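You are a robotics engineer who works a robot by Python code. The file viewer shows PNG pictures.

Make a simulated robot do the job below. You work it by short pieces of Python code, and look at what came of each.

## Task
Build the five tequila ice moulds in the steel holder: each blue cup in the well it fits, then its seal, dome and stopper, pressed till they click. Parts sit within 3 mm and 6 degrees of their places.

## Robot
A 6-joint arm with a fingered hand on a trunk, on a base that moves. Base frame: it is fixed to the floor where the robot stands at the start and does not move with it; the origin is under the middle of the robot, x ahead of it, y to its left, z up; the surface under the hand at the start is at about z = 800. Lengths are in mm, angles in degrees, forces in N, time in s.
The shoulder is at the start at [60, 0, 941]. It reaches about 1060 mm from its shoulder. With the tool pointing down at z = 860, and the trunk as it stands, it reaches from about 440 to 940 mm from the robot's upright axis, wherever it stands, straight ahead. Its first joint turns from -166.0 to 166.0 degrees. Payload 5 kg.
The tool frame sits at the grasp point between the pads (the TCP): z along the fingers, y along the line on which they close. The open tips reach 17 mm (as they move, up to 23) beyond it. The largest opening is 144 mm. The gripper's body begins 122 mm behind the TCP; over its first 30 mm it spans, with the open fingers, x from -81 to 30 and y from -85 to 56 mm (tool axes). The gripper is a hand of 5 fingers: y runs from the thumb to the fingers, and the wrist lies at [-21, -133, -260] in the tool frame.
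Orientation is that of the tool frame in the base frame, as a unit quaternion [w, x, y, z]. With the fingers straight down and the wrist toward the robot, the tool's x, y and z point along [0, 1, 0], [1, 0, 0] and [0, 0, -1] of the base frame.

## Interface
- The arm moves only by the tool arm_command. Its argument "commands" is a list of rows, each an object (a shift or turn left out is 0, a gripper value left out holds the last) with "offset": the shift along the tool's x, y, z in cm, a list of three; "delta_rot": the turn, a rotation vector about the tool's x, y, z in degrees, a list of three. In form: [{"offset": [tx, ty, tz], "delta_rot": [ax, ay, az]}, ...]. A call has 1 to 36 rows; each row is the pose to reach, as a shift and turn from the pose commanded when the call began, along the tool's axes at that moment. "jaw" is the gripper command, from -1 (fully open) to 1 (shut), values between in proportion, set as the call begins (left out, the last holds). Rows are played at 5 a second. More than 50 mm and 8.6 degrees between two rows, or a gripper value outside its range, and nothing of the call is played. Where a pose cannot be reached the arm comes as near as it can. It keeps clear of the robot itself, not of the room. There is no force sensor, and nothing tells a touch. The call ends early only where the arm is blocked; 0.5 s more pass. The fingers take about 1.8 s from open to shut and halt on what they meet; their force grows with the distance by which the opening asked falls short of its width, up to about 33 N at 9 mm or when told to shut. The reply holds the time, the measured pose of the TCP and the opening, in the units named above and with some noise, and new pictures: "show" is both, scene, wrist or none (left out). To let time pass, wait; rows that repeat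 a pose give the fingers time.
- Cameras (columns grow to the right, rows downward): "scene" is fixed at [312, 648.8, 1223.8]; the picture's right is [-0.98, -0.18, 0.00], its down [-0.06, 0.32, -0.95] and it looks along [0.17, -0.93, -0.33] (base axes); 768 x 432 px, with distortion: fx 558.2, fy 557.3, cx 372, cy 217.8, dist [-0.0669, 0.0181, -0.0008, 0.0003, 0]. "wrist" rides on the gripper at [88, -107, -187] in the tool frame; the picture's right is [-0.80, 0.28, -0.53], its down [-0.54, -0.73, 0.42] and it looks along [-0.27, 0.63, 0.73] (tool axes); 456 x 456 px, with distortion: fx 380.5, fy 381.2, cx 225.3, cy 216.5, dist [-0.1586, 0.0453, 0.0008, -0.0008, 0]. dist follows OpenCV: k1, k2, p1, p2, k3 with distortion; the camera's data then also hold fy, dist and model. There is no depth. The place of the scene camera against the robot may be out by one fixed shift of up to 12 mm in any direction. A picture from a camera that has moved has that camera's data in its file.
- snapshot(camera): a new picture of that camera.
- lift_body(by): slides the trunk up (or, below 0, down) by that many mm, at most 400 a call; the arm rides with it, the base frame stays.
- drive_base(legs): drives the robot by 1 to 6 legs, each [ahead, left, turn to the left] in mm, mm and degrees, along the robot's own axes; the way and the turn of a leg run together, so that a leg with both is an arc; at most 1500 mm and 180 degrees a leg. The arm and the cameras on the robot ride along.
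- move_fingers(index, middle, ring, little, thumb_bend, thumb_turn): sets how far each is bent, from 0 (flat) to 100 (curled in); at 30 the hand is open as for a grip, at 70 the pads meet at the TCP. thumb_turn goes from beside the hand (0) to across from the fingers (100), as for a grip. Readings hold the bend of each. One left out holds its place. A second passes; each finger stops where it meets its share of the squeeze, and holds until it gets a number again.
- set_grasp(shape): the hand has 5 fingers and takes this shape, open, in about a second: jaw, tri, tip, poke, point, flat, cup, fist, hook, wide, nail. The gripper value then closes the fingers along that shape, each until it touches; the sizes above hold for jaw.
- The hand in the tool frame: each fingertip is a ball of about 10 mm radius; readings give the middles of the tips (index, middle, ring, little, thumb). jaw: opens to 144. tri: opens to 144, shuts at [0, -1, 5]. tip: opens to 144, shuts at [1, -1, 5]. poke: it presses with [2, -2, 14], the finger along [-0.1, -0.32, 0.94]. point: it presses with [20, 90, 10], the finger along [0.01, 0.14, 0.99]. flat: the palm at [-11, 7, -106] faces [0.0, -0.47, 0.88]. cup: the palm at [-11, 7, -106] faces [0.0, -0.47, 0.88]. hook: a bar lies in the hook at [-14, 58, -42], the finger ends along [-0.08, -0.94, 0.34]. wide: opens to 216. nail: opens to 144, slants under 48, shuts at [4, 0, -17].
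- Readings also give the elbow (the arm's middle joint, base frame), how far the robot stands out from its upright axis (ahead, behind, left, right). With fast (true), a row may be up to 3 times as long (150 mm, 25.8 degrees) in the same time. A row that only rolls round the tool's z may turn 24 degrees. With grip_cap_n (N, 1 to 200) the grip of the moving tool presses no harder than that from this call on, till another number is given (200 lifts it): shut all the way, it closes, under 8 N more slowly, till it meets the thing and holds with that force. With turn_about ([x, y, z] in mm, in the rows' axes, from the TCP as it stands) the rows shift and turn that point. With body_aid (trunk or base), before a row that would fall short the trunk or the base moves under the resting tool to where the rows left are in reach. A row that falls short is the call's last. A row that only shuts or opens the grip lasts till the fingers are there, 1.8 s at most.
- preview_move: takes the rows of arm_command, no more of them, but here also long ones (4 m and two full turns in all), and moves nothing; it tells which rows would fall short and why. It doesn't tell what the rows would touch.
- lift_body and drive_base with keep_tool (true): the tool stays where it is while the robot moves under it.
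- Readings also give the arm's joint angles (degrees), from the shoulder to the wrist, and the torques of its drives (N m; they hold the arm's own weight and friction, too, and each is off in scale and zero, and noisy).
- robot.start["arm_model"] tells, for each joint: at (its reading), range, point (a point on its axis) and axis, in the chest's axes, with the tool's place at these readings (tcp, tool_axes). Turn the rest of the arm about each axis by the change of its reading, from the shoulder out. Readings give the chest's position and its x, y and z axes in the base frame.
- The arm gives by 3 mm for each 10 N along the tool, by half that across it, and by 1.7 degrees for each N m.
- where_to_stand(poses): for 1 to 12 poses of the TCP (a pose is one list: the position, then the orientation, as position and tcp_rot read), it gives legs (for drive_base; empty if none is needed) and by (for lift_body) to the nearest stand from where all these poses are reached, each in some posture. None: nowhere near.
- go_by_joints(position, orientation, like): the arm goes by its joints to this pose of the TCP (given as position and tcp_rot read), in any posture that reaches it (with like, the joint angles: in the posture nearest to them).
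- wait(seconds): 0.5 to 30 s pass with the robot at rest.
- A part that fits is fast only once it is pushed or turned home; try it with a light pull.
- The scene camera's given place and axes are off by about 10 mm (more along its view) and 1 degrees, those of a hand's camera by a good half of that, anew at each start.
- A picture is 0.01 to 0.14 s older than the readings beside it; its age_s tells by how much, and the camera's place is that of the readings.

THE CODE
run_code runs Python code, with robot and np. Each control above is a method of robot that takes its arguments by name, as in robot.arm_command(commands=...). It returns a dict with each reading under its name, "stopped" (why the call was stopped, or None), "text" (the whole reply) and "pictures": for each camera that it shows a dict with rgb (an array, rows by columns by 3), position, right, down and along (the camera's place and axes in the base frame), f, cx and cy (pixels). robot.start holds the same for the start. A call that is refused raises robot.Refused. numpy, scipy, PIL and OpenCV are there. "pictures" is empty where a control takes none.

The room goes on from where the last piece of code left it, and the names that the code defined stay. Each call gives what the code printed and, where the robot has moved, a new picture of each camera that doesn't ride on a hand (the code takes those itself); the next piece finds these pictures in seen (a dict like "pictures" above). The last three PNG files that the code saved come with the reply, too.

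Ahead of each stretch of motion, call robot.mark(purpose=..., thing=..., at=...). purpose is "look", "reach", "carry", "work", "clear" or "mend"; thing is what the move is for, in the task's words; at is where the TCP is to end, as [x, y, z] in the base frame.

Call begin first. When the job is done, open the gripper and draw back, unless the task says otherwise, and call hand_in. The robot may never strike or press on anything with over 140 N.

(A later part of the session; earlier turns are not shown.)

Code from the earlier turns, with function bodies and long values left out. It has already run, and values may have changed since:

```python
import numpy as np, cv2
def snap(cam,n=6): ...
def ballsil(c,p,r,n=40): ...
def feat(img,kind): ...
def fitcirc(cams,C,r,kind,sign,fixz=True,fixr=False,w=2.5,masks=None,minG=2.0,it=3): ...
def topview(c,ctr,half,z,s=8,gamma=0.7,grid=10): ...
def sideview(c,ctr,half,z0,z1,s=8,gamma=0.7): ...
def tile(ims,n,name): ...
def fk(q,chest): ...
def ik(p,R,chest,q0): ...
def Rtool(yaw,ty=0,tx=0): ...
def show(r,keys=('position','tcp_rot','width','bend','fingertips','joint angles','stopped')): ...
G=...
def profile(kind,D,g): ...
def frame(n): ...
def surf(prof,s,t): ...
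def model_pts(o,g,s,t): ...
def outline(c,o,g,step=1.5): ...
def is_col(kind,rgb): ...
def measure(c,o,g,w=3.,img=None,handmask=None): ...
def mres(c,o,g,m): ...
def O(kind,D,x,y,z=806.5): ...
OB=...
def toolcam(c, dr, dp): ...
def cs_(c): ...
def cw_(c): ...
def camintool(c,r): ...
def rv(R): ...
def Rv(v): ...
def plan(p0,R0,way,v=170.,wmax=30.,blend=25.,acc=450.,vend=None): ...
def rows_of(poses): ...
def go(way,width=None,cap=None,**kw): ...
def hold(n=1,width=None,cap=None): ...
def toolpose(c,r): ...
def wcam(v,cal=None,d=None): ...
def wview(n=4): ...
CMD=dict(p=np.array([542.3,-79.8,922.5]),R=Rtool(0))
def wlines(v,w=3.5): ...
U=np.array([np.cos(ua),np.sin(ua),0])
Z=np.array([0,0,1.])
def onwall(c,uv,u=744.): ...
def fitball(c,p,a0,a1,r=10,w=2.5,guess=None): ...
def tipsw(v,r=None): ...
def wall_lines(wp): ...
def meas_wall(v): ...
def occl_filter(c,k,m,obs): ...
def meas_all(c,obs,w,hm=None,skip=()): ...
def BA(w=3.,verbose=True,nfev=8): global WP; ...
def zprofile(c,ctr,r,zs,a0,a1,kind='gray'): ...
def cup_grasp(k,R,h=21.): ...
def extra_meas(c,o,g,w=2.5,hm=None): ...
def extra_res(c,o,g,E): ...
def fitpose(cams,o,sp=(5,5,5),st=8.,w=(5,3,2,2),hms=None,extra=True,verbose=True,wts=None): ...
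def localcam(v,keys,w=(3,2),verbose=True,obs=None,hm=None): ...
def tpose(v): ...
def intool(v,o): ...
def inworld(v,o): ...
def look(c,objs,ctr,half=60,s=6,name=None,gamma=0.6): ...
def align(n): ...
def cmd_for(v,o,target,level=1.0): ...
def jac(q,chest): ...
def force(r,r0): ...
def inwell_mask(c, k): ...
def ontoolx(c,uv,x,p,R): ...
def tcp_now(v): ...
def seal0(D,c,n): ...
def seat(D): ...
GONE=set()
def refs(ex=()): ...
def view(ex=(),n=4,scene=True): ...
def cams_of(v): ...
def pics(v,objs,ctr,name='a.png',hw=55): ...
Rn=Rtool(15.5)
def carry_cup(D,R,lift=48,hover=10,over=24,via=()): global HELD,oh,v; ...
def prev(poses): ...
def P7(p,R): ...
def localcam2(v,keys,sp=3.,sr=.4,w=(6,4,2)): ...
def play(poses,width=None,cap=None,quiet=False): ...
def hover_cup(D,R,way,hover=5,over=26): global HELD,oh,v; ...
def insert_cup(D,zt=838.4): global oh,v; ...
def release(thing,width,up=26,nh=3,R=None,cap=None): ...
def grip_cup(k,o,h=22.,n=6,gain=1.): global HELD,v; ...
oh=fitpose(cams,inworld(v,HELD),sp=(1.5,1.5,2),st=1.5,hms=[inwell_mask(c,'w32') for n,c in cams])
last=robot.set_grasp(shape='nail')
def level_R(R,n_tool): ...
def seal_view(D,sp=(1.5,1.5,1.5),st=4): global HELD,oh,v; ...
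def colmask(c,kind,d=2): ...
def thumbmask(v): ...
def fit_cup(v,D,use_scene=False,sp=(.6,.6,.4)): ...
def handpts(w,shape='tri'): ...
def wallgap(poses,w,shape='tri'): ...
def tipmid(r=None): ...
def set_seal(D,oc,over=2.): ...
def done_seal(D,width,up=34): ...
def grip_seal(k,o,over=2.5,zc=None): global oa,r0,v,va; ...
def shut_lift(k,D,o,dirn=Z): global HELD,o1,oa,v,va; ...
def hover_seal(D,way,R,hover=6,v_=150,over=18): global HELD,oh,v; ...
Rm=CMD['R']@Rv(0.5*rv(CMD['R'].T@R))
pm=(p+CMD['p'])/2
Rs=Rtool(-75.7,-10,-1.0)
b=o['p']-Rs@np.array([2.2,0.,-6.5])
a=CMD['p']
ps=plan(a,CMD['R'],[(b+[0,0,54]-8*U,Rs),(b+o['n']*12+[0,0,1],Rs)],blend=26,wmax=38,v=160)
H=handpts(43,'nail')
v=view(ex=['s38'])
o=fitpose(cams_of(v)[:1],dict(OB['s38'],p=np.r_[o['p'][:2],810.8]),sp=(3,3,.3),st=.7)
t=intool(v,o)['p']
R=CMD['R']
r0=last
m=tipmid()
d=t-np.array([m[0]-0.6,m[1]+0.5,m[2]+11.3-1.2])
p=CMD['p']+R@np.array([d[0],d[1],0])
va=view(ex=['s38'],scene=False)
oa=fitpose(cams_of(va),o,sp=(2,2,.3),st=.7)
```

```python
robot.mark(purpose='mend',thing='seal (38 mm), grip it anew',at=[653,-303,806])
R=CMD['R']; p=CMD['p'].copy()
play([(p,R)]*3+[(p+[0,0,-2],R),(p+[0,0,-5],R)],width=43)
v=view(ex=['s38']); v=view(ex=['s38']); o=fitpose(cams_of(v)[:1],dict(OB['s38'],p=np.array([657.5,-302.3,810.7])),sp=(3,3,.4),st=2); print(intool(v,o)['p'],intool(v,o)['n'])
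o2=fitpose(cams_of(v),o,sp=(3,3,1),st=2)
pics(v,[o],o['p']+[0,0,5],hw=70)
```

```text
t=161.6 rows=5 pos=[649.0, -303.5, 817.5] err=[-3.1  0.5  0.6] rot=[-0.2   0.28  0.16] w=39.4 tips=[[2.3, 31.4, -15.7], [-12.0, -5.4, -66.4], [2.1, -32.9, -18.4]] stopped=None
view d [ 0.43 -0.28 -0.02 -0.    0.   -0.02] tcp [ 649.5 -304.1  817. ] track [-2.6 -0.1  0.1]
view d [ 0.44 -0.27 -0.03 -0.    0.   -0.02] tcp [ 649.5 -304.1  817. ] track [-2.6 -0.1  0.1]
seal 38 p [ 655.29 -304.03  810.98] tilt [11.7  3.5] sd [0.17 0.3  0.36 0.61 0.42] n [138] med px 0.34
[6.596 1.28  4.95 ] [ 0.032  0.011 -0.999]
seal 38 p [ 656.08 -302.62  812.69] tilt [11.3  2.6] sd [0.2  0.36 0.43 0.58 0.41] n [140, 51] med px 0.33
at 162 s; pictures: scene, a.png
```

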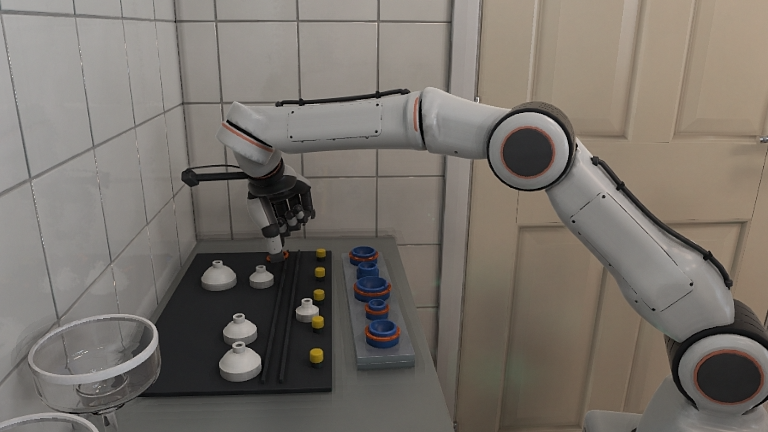

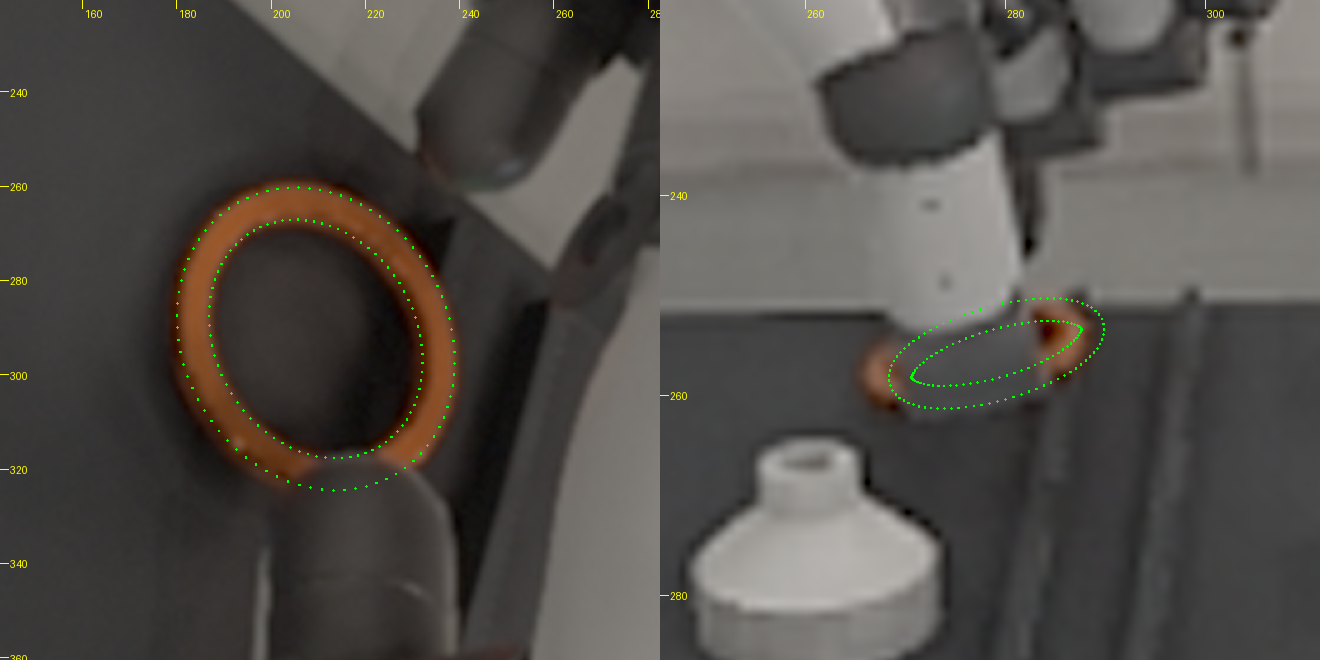

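```python
t=intool(v,o)['p']; m=tipmid(); d=t-np.array([m[0]-0.2,m[1]+1.0,-5.9]); print(d)
p=CMD['p']+R@np.array([d[0],d[1],0])
play([(p+R[:,2]*z*d[2],R) for z in (.1,.45,.8,1)]); print(force(last,r0))
v=wview(4); v['S']=snap('scene',4); localcam2(v,refs(['s38']),sp=2,sr=.15,w=(6,4,2)); print(tcp_now(v))
oa=fitpose(cams_of(v)[:1],dict(o,p=np.array([658,-302.5,811.1])),sp=(3,3,.3),st=1); print(intool(v,oa)['p'])
pics(v,[oa],o['p']+[0,0,5],hw=70)
```

```text
[ 4.596  1.03  10.85 ]
t=162.5 rows=4 pos=[653.0, -304.9, 805.7] err=[-2.  -0.4  0.3] rot=[-0.2   0.28  0.16] w=39.4 tips=[[2.3, 31.4, -15.7], [-12.0, -5.4, -66.4], [2.1, -32.9, -18.4]] stopped=None
[-3.005  0.919  1.68 ]
view d [ 2.63  1.15  0.03  0.   -0.   -0.04] {'d56': (106, 0.08), 'd38': (6, 0.31)}
[ 655.34  -303.956  805.834]
seal 38 p [ 658.71 -302.35  811.2 ] tilt [11.3  2.4] sd [0.15 0.24 0.27 0.49 0.38] n [141] med px 0.31
[ 2.646 -0.598 -5.942]
at 163 s; pictures: scene, a.png
```

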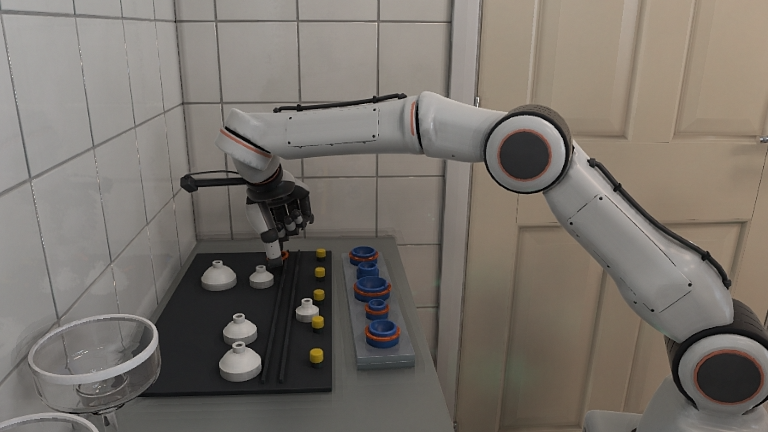

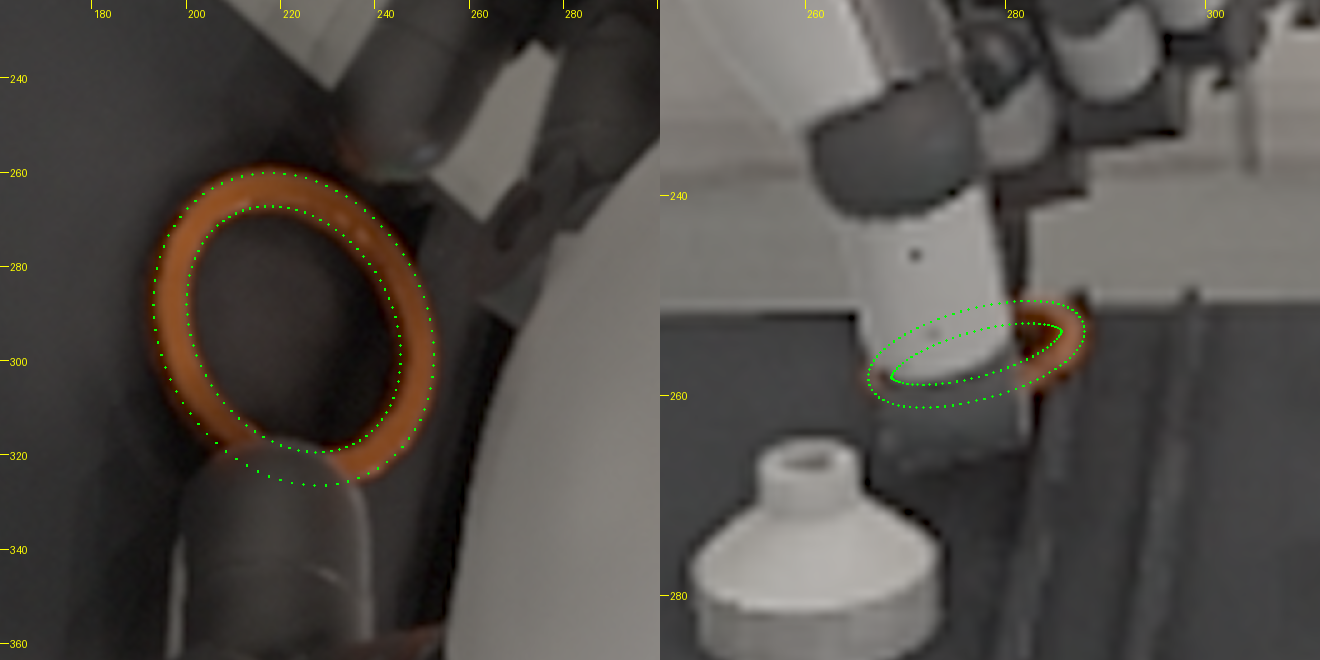

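```python
hold(6,width=0,cap=5); print(force(last,r0))
va=wview(4); localcam2(va,refs(['s38']),sp=2,sr=.15); oa=fitpose(cams_of(va),oa,sp=(2,2,1),st=2); print(intool(va,oa)['p'])
robot.mark(purpose='carry',thing='seal (38 mm) to its cup',at=[473,-233,826])
p=CMD['p'].copy(); R=CMD['R']
play([(p+z*Z,R) for z in (2,6,12,18)])
v=wview(4); v['S']=snap('scene',4); localcam2(v,refs(['s38']),sp=2,sr=.15)
o1=fitpose(cams_of(v),inworld(v,intool(va,oa)),sp=(3,3,3),st=8); HELD=intool(v,o1); print(HELD['p'],HELD['n'])
pics(v,[o1],o1['p'],hw=70)
```

```text
t=164.3 rows=6 pos=[653.0, -305.3, 805.9] err=[-2.  -0.8  0.5] rot=[-0.31  0.27  0.17] w=35.7 tips=[[3.1, 27.7, -16.1], [-12.2, -3.4, -80.4], [3.5, -28.2, -18.0]] stopped=None
[-0.19  -0.546  1.414]
view d [ 2.72  0.93 -0.15 -0.01  0.01  0.02] {'d56': (106, 0.06), 'd38': (7, 0.31)}
seal 38 p [ 659.34 -304.48  812.1 ] tilt [12.6  0.6] sd [0.27 0.47 0.52 0.6  0.48] n [129] med px 0.31
[ 2.628  0.991 -6.789]
t=165.4 rows=4 pos=[652.9, -305.2, 824.3] err=[-2.1 -0.7  0.9] rot=[-0.19  0.16  0.04] w=35.4 tips=[[3.1, 27.7, -16.1], [-12.2, -3.4, -80.4], [1.3, -27.8, -17.7]] stopped=None
view d [ 2.44  0.84 -0.58 -0.03  0.01  0.03] {'d56': (96, 0.15), 'd38': (19, 0.2)}
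seal 38 p [ 659.46 -303.61  829.82] tilt [14.2  1.2] sd [0.26 0.47 0.53 0.64 0.47] n [124, 31] med px 0.26
[ 2.97   0.247 -6.902] [ 0.064  0.062 -0.996]
at 165 s; pictures: scene, a.png
```

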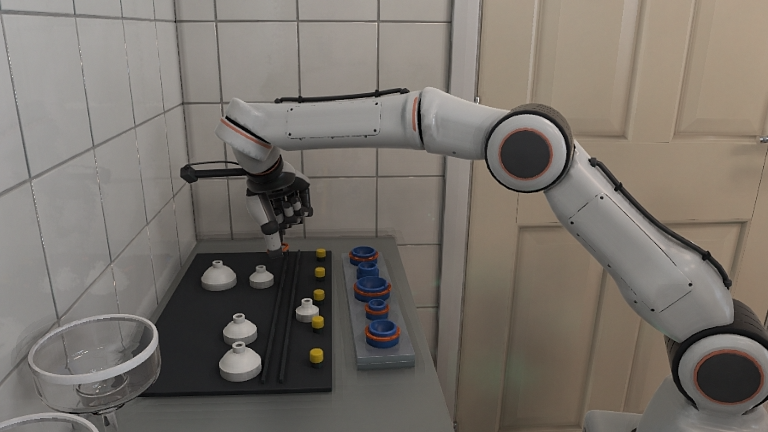

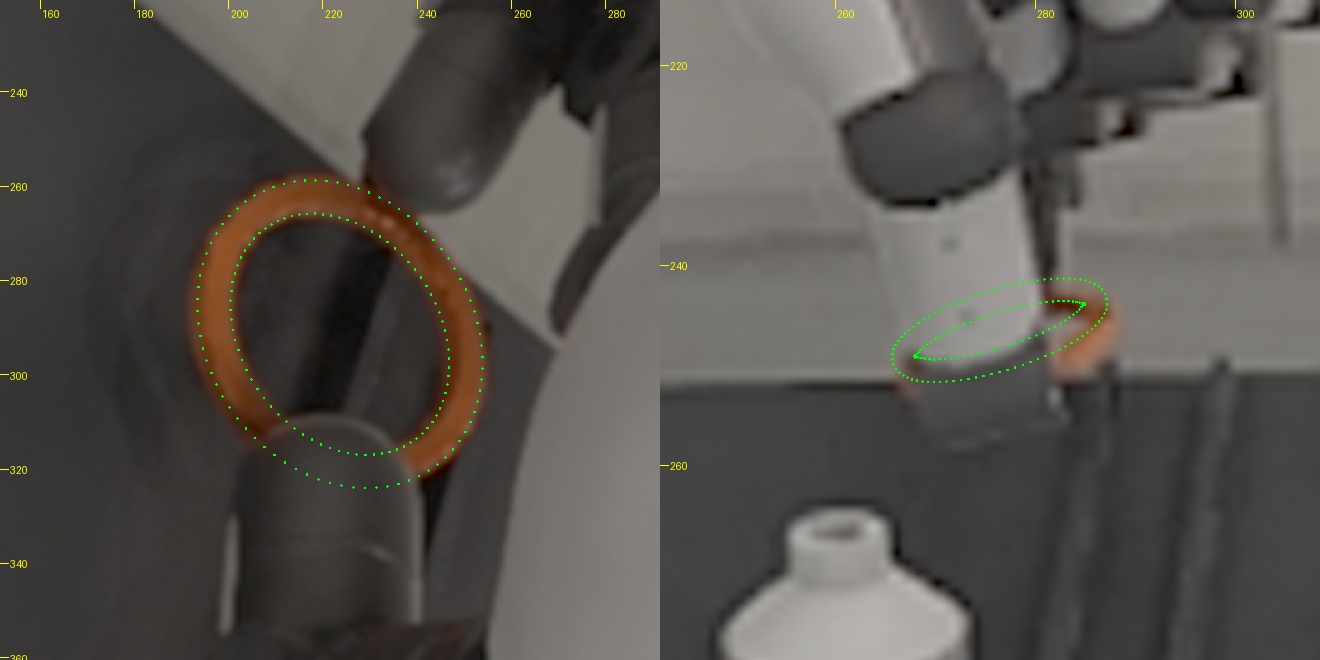

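```python
GONE.add('s38'); a=CMD['p'].copy(); HELD['p']=np.array([2.0,0.8,-4.8]); HELD['n']=np.array([0.08,0.03,-1.])/np.linalg.norm([0.08,0.03,-1.])
hover_seal(38,[(a+[0,0,32],None)],Rtool(8),hover=6)
oc=fit_cup(v,38)
```

```text
t=168.8 rows=15 pos=[469.5, -234.7, 839.8] err=[-2.8  0.5  0.9] rot=[ 0.02  0.11 -0.28] w=35.4 tips=[[3.1, 27.7, -16.1], [-12.2, -3.4, -80.4], [1.9, -27.8, -17.7]] stopped=None
view d [ 1.37 -0.77  0.37 -0.03 -0.05 -0.03] tcp [ 471.5 -235.9  840.2] track [-0.8 -0.7  1.3]
seal 38 p [ 472.74 -233.64  844.81] tilt [0.  1.7] sd [0.17 0.09 0.24 0.47 0.46] n [132, 144] med px 0.16
in tool [ 2.483  1.637 -4.369] [ 0.109  0.034 -0.993] to cup [  0.03   0.09 -35.31]
cup 38 p [ 471.71 -234.15  809.22] tilt [-0.1 -0.1] sd [0.28 0.2  0.36 0.3  0.3 ] n [33] med px 0.21
at 169 s; pictures: scene, a.png
```

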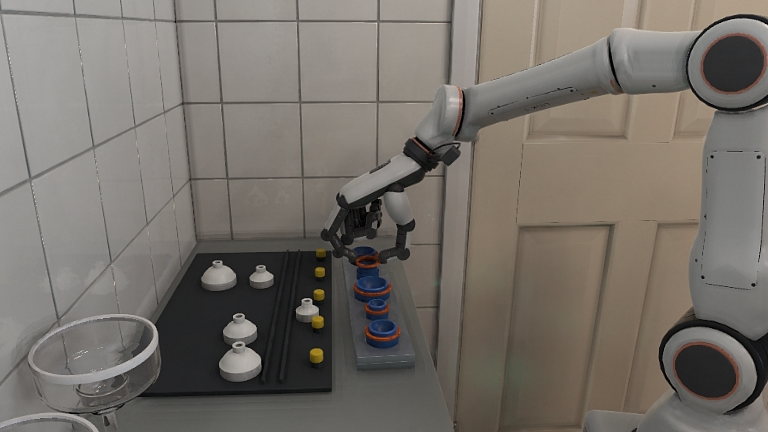

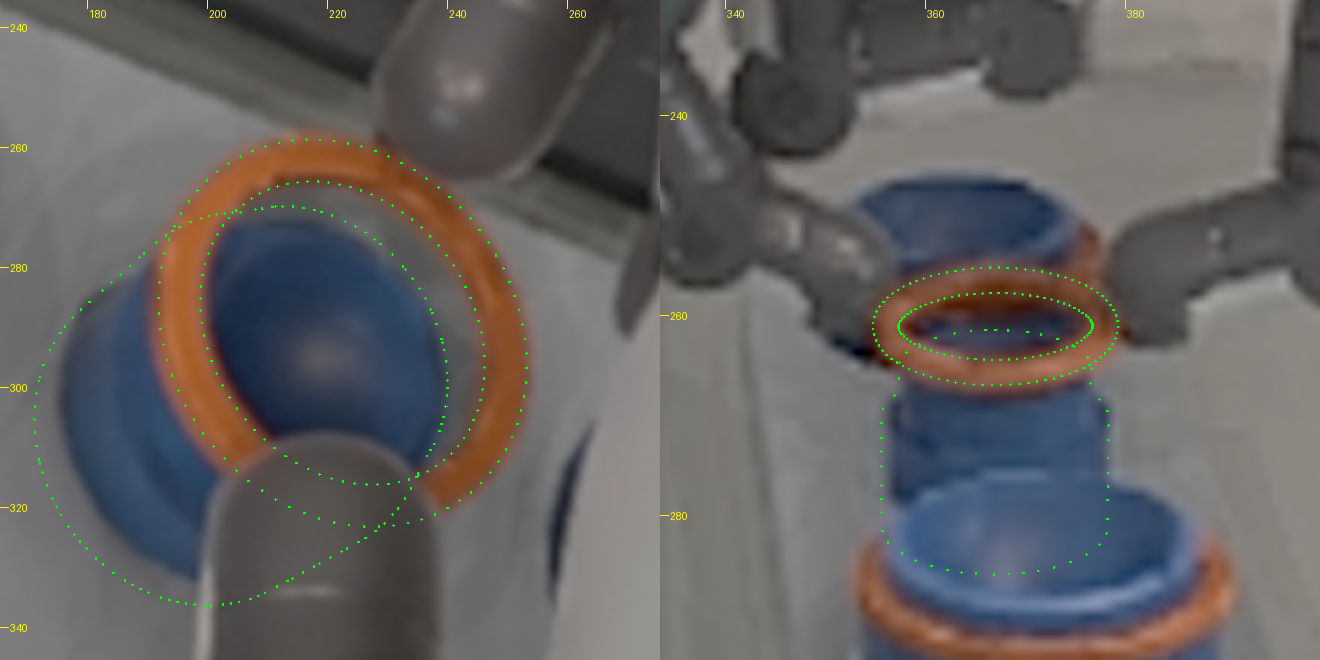

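```python
r0=last
p,R=cmd_for(v,oh,np.array([472.2,-234.0,839.5]),0.9); print(p-CMD['p'])
play([(p+[0,0,z],R) for z in (3,0.5,-1.5,-4)]); print(force(last,r0))
seal_view(38,sp=(2,2,2),st=8)
```

```text
[-0.543 -0.235 -5.367]
t=169.9 rows=4 pos=[471.0, -235.1, 831.6] err=[-0.8  0.4  2. ] rot=[ 0.01  0.01 -0.43] w=35.4 tips=[[3.7, 26.2, -16.7], [-12.2, -3.4, -80.4], [1.9, -27.8, -17.7]] stopped=None
[ 3.656 -1.714 -1.328]
view d [-0.25  0.19  0.23 -0.   -0.02  0.01] tcp [ 470.8 -235.   831.6] track [-1.   0.5  2. ]
seal 38 p [ 471.79 -233.04  835.71] tilt [-4.5 15.9] sd [0.16 0.09 0.23 0.55 0.63] n [134, 150] med px 0.14
in tool [ 2.204  1.338 -3.85 ] [ 0.376 -0.007 -0.926] to cup [  0.98  -0.51 -26.21]
at 170 s; pictures: scene, a.png
```

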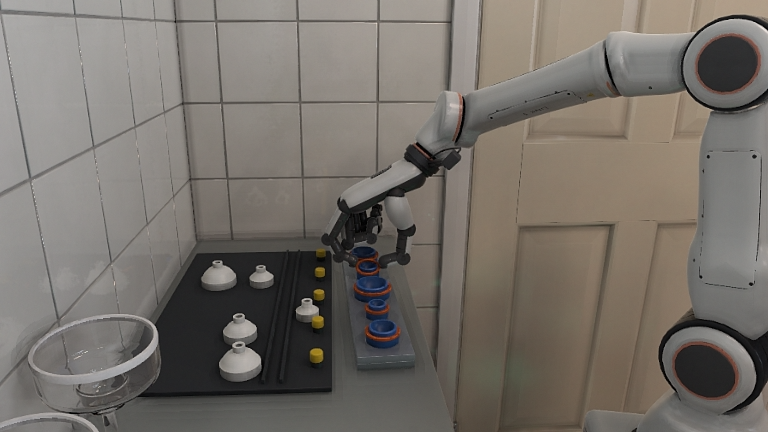

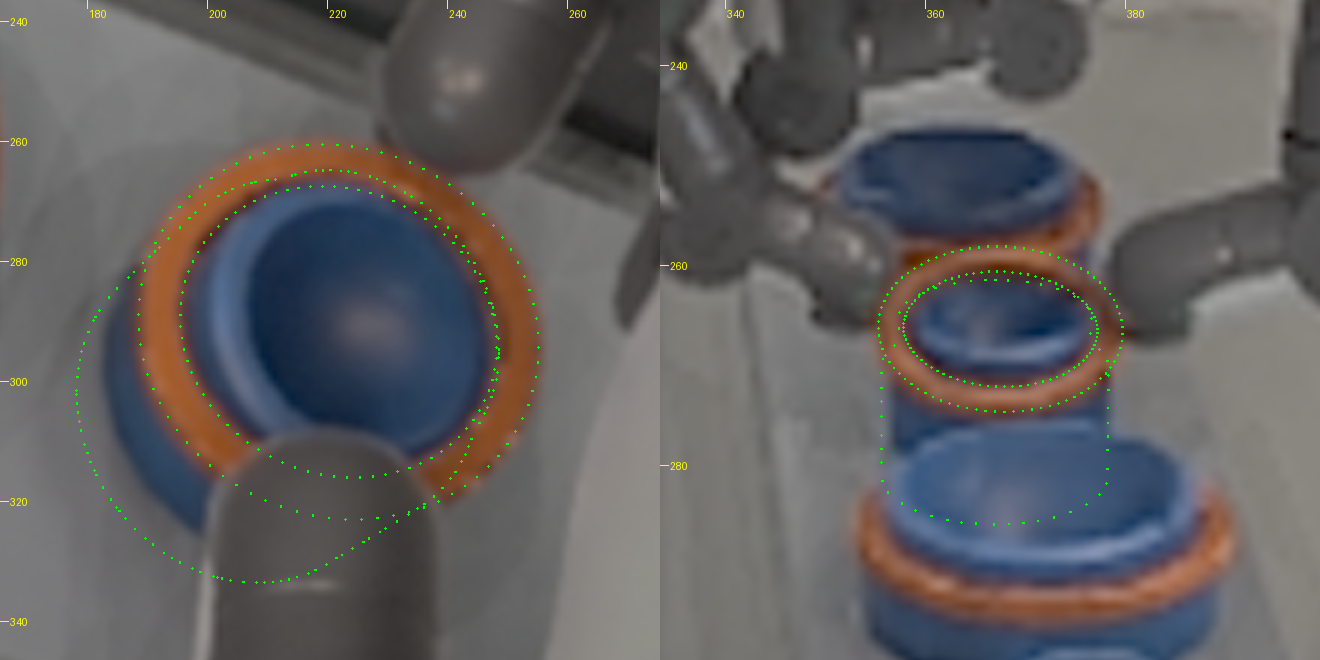

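```python
robot.mark(purpose='mend',thing='seal (38 mm), bring its far side over the rim',at=[471,-237,826])
p,R=cmd_for(v,oh,np.array([472.2,-234.8,835.7]),0.5); print(p-CMD['p'])
R0_=CMD['R']; a=CMD['p'].copy()
def mix(t): return R0_@Rv(t*rv(R0_.T@R))
play([(a+[0.3,-1.2,0.6],mix(0.1)),(a+(p-a)*0.8+[0,-0.4,0.3],mix(0.4)),(p+[0,0,-1.2],mix(0.8)),(p+[0,0,-3],R)]); print(force(last,r0))
seal_view(38,sp=(2,2,2),st=10)
```

```text
[ 0.25  -1.193 -0.193]
t=171.0 rows=4 pos=[470.5, -235.7, 827.4] err=[-1.6  1.   1. ] rot=[ 0.03 -0.27 -0.23] w=35.4 tips=[[3.7, 26.2, -16.7], [-12.2, -3.4, -80.4], [1.9, -27.8, -17.7]] stopped=None
[ 6.338 -1.988 -4.351]
view d [ 0.46 -0.9  -0.03 -0.21 -0.   -0.01] tcp [ 470.9 -236.7  827.4] track [-1.2 -0.   1. ]
seal 38 p [ 471.78 -235.14  832.16] tilt [-2.   5.1] sd [0.18 0.07 0.31 0.62 0.76] n [107, 90] med px 0.12
in tool [ 2.512  1.175 -4.278] [ 0.328 -0.005 -0.945] to cup [  0.99   1.59 -22.66]
at 171 s; pictures: scene, a.png
```

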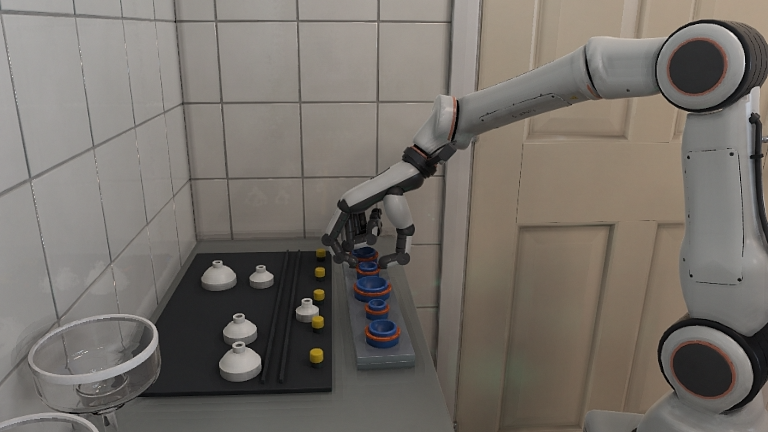

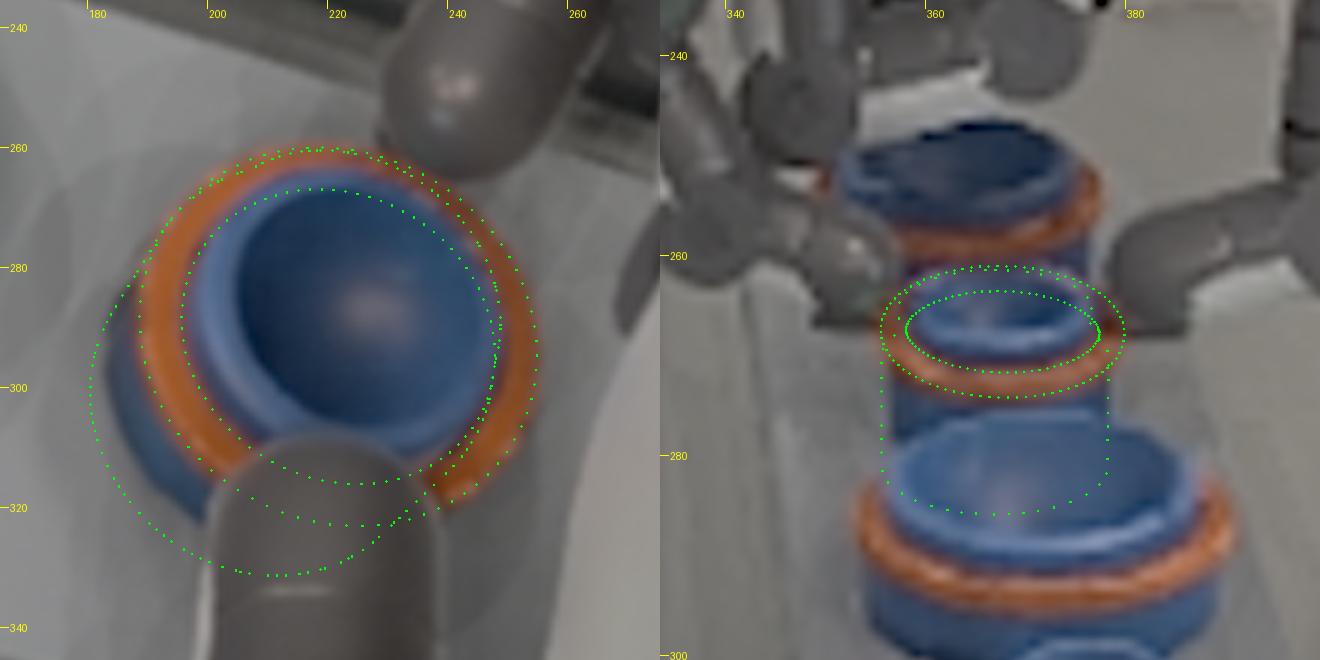

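```python
robot.mark(purpose='carry',thing='seal (38 mm) onto its cup',at=[471,-236,825])
p=CMD['p']+[0.5,0.6,0]; R=CMD['R']
play([(p+[0,0,z],R) for z in (-2,-4)]); print(force(last,r0))
seal_view(38,sp=(2,2,2),st=10)
```

```text
t=171.7 rows=2 pos=[470.1, -236.6, 823.8] err=[-2.5 -0.5  1.4] rot=[-0.2  -0.37 -0.24] w=35.5 tips=[[3.7, 26.2, -16.7], [-12.2, -3.4, -80.4], [1.9, -27.8, -17.7]] stopped=None
[ 8.6   -2.099 -2.152]
view d [ 1.3   0.54  0.88  0.02  0.06 -0.09] tcp [ 471.7 -236.4  824.8] track [-0.9 -0.4  2.4]
seal 38 p [ 472.5  -234.73  830.3 ] tilt [-1.3  0.3] sd [0.2  0.07 0.3  0.8  0.76] n [86, 86] med px 0.13
in tool [ 2.857  1.128 -4.983] [ 0.249 -0.003 -0.968] to cup [  0.27   1.18 -20.8 ]
at 172 s; pictures: scene, a.png
```

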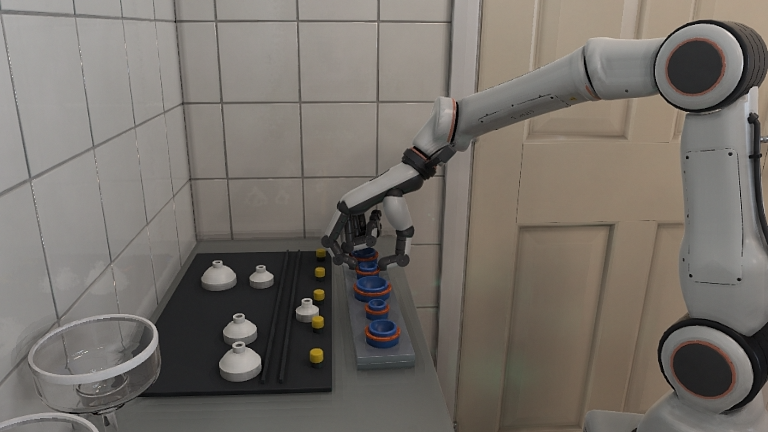

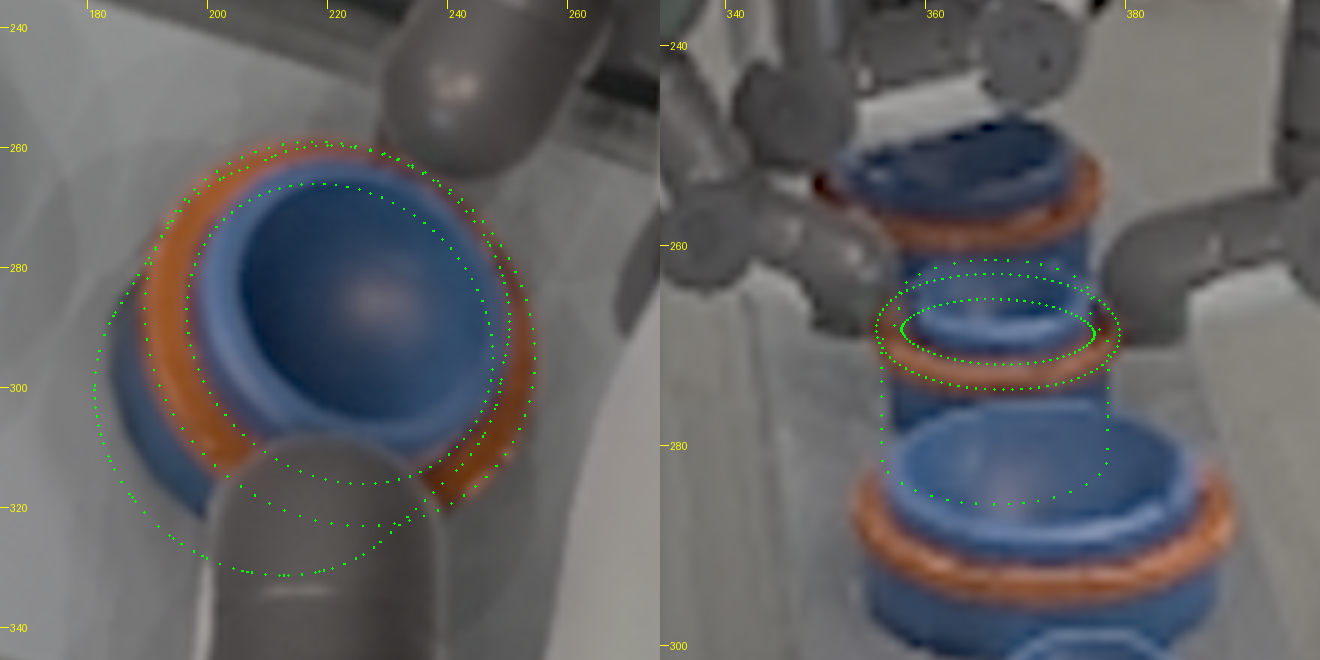

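```python
done_seal(38,44,up=48)
def neck_grasp(k,R,dh=2.3):
    o=OB[k]; return o['p']+[0,0,o['D']/2+G['dome_h']-dh]-R@np.array([-0.2,2.5,5.0])
pg=neck_grasp('d38',Rn); print(pg)
robot.mark(purpose='reach',thing='dome (38 mm)',at=pg.round().tolist())
last=robot.set_grasp(shape='tri')
a=CMD['p']
ps=plan(a,CMD['R'],[(np.r_[pg[:2],880],Rn),(pg+[0,0,14],Rn)],blend=22,wmax=38,v=110); print(len(ps),wallgap(ps,100))
play(ps,width=30,cap=14)
v=view(ex=['d38']); o=fitpose(cams_of(v),OB['d38'],sp=(2,2,.3),st=.3); print(intool(v,o)['p'])
c=cs_(v['S']); os_=[fitpose([('S',c)],OB['s%d'%D],sp=(.5,.5,3),st=3) for D in (44,32,56,38,50)]
tile([look(wcam(v),[o],o['p']+[0,0,15],55,6),look(c,[],OB['w56']['p'],60,5.5)],2,'a.png')
```

```text
t=173.3 rows=6 pos=[470.8, -236.6, 872.4] err=[-1.8 -0.5  2. ] rot=[-0.04 -0.18 -0.29] w=43.4 tips=[[2.3, 31.5, -17.1], [-12.6, -6.6, -67.6], [1.5, -33.0, -18.7]] stopped=None
[ 647.968 -196.533  840.373]
11 (57.0, 10, 15)
t=176.8 rows=11 pos=[647.9, -198.3, 856.1] err=[-0.1 -1.8  1.7] rot=[ 0.25 -0.05  0.03] w=31.6 tips=[[11.7, 23.8, 4.8], [-12.7, 24.2, 5.0], [0.4, -25.4, 3.7]] stopped=None
view d [-0.33  0.45 -0.05 -0.02  0.   -0.08] tcp [ 647.3 -198.3  855.9] track [-0.7 -1.8  1.6]
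dome 38 p [ 650.44 -196.03  807.38] tilt [0.  0.1] sd [0.17 0.09 0.25 0.23 0.24] n [71, 43] med px 0.09
[ 1.137  3.565 48.559]
seal 44 p [414.12 -34.83 830.53] tilt [-0.4  1.8] sd [0.25 0.49 0.63 1.09 1.71] n [101] med px 0.06
seal 32 p [ 433.27 -101.02  829.94] tilt [-1.1  2.4] sd [0.26 0.49 0.55 1.45 1.98] n [103] med px 0.06
seal 56 p [ 452.6  -167.2   831.12] tilt [-1.1  1.1] sd [0.3  0.49 0.74 1.04 1.66] n [95] med px 0.06
seal 38 p [ 472.19 -233.67  830.67] tilt [-1.   0.8] sd [0.32 0.49 0.64 1.42 2.03] n [97] med px 0.09
seal 50 p [ 492.26 -299.3   830.47] tilt [-0.1  1.1] sd [0.32 0.49 0.69 1.16 1.77] n [96] med px 0.1
at 177 s; pictures: scene, a.png
```

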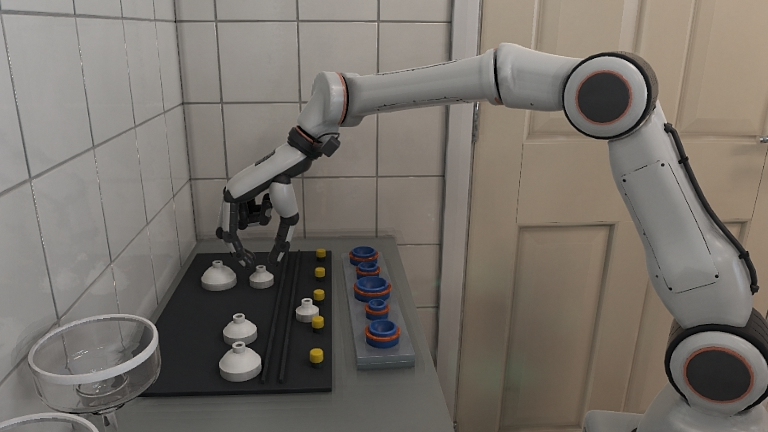

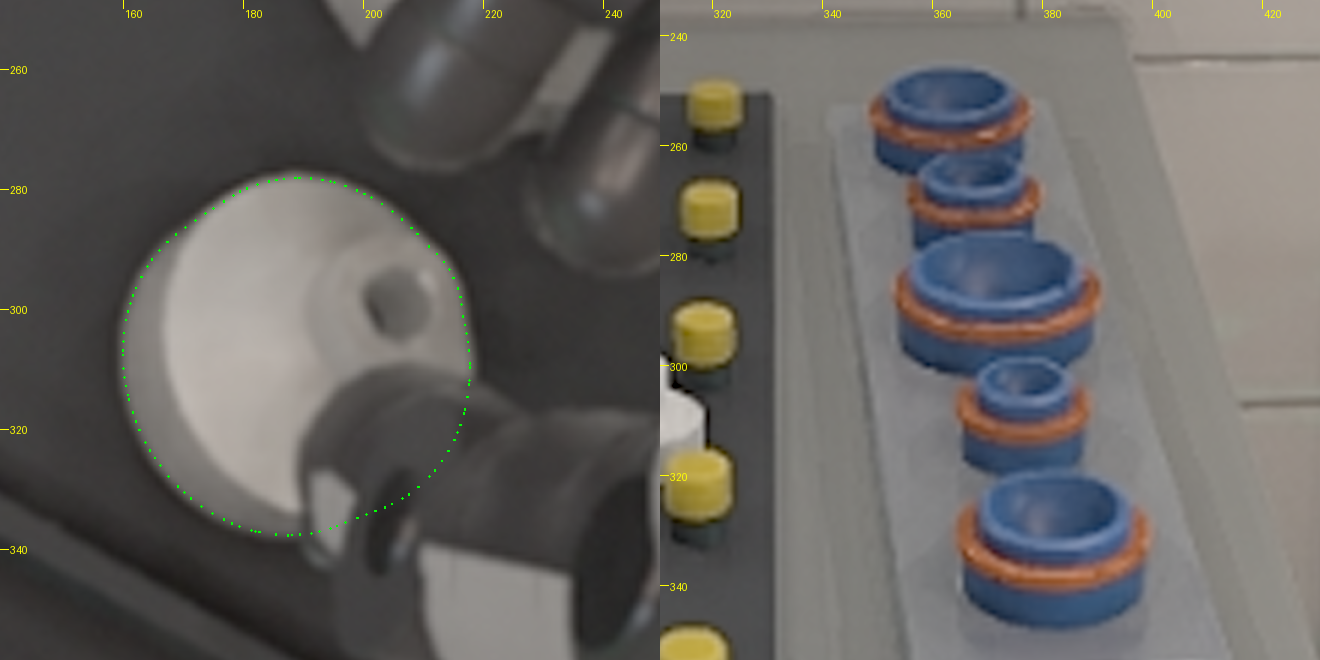

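```python
def fingermask(v):
    c=wcam(v); p,R=tpose(v); m=np.zeros((456,456),np.uint8); T=np.array(v['r']['fingertips'])
    for t,d,r in ((T[4],[0,-22,-24],13.5),(T[0],[3,14,-17],11),(T[1],[0,16,-17],11)):
        P=[ballsil(c,R@t+p,r),ballsil(c,R@(t+d)+p,r+1)]
        cv2.fillConvexPoly(m,cv2.convexHull(np.round(np.concatenate(P)).astype(np.int32)),1)
    return m>0
def fit_held(v,o,sp,st,scene=True,**kw):
    cams=cams_of(v)[:2 if scene else 1]
    return fitpose(cams,o,sp=sp,st=st,hms=[fingermask(v)|HMB,None][:len(cams)],**kw)
HMB=np.zeros((456,456),np.uint8); cv2.fillPoly(HMB,[np.array([(456,150),(350,110),(315,125),(320,215),(275,240),(250,285),(242,335),(250,400),(300,412),(405,335),(456,420)],np.int32)],1); HMB=HMB>0
def grip_neck(k,o,dh=2.3,cap=14):
    global v,HELD,oh
    R=CMD['R']; H=o['D']/2+G['dome_h']
    d=intool(v,o)['p']+R.T@np.array([0,0,H-dh])-np.array([-0.4,3.0,5.0]); d=R@d; print('move',d.round(1))
    p=CMD['p']+[d[0],d[1],0]
    play([(p+[0,0,z*d[2]],R) for z in (.2,.6,.9,1)])
    hold(1,width=0,cap=cap)
    v=view(ex=[k]); oh=fit_held(v,o,(2,2,.5),2); HELD=intool(v,oh); print(HELD['p'],HELD['n']); GONE.add(k)
    pics(v,[oh],oh['p']+[0,0,18],hw=50)
grip_neck('d38',o)
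```

```text
move [  0.1   1.6 -15.6]
t=178.1 rows=4 pos=[645.6, -195.1, 837.6] err=[-2.5 -0.2 -1.2] rot=[ 0.25 -0.05  0.03] w=31.0 tips=[[12.2, 25.0, 5.8], [-13.2, 25.2, 5.3], [0.7, -26.2, 3.8]] stopped=None
t=179.2 rows=1 pos=[645.4, -196.1, 838.0] err=[-2.7 -1.2 -0.8] rot=[ 0.25 -0.05  0.03] w=15.3 tips=[[12.4, 14.9, 4.7], [-13.6, 22.1, 5.2], [0.5, -16.7, 4.0]] stopped=None
view d [ 0.91  0.46  0.29  0.03 -0.04 -0.13] tcp [ 646.5 -195.7  838.6] track [-1.6 -0.8 -0.1]
dome 38 p [ 648.26 -197.04  807.21] tilt [0.1 0.4] sd [0.28 0.13 0.35 0.52 0.43] n [45, 31] med px 0.09
[-1.967  1.277 31.426] [ 0.012  0.006 -1.   ]
at 179 s; pictures: scene, a.png
```

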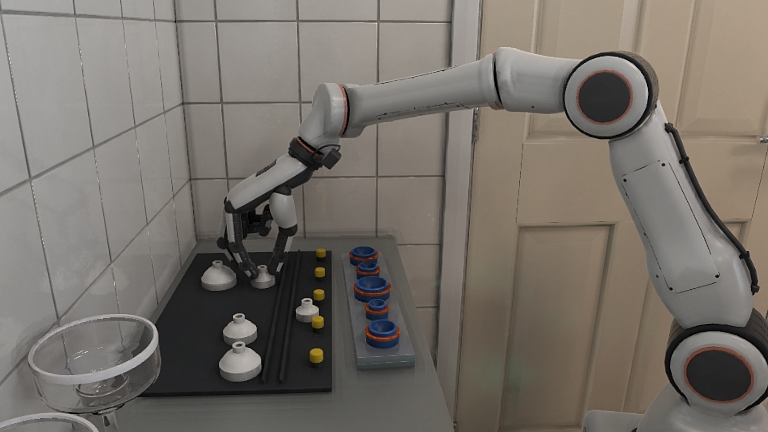

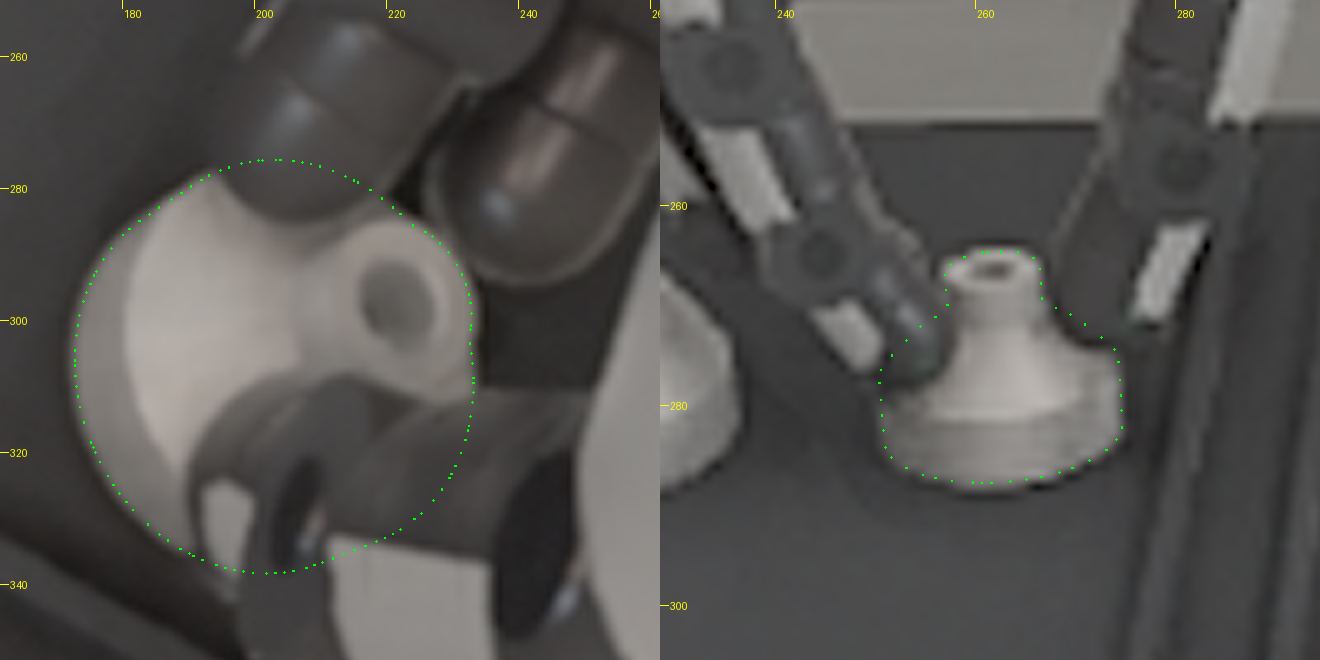

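```python
p=CMD['p'].copy(); R=CMD['R']
play([(p+[0,0,z],R) for z in (1.2,2.2,2.2,2.2,2.2)],width=0,cap=14)
v=view(ex=['d38']); oh=fit_held(v,oh,(2,2,2),3); HELD=intool(v,oh); print(HELD['p'],HELD['n'])
pics(v,[oh],oh['p']+[0,0,18],hw=50)
```

```text
t=180.5 rows=5 pos=[646.5, -194.1, 842.1] err=[-1.6  0.8  1.1] rot=[ 0.25 -0.05  0.03] w=12.2 tips=[[11.5, 13.3, 5.3], [-12.7, 19.9, 5.1], [0.4, -14.1, 3.4]] stopped=None
view d [-0.05 -0.56 -0.18 -0.02 -0.03 -0.05] tcp [ 646.3 -194.7  841.6] track [-1.8  0.2  0.6]
dome 38 p [ 649.86 -196.49  807.94] tilt [3.4 0.6] sd [0.33 0.16 0.64 0.83 0.57] n [41, 27] med px 0.12
[-2.797  2.868 33.652] [-0.002  0.064 -0.998]
at 181 s; pictures: scene, a.png
```

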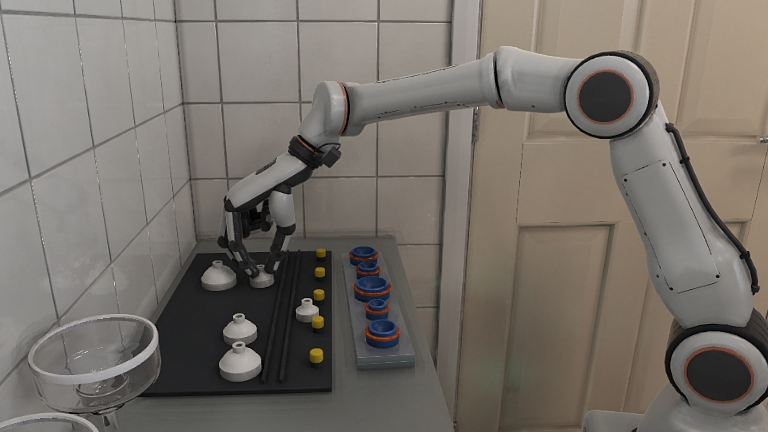

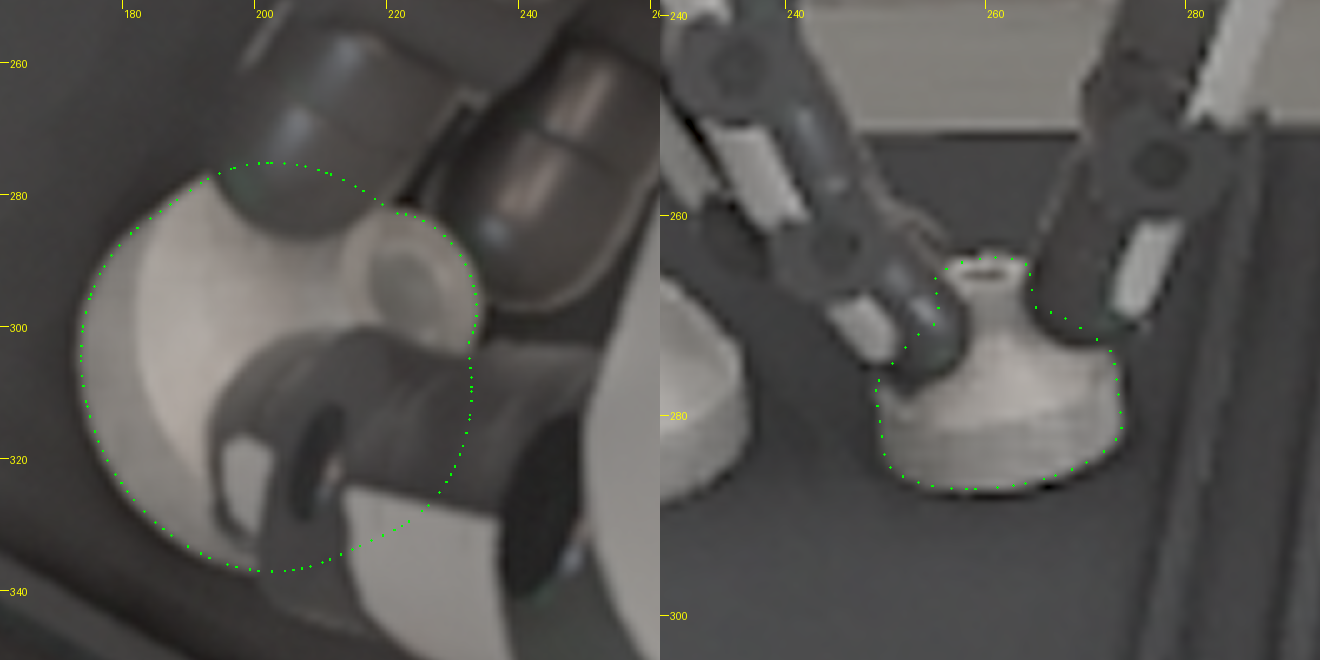

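```python
robot.mark(purpose='carry',thing='dome (38 mm) to its cup',at=[470,-233,868])
p=CMD['p'].copy()
play([(p+[0,0,z],R) for z in (3,8,13)])
v=view(); oh=fit_held(v,inworld(v,HELD),(2,2,2),4); HELD=intool(v,oh); print(HELD['p'],HELD['n'])
pics(v,[oh],oh['p']+[0,0,18],hw=50)
```

```text
t=181.7 rows=3 pos=[647.6, -195.3, 854.2] err=[-0.5 -0.4  0.2] rot=[ 0.25 -0.05  0.03] w=10.6 tips=[[11.6, 10.1, 4.7], [-12.3, 18.9, 4.5], [-0.4, -10.4, 2.7]] stopped=None
view d [-0.37  0.14 -0.23 -0.03 -0.02 -0.07] tcp [ 647.1 -195.6  853.7] track [-1.  -0.7 -0.3]
dome 38 p [ 649.98 -196.95  818.6 ] tilt [ 7.4 -1.1] sd [0.45 0.18 0.64 1.98 1.37] n [43, 34] med px 0.07
[-2.263  2.339 35.108] [-0.049  0.122 -0.991]
at 182 s; pictures: scene, a.png
```

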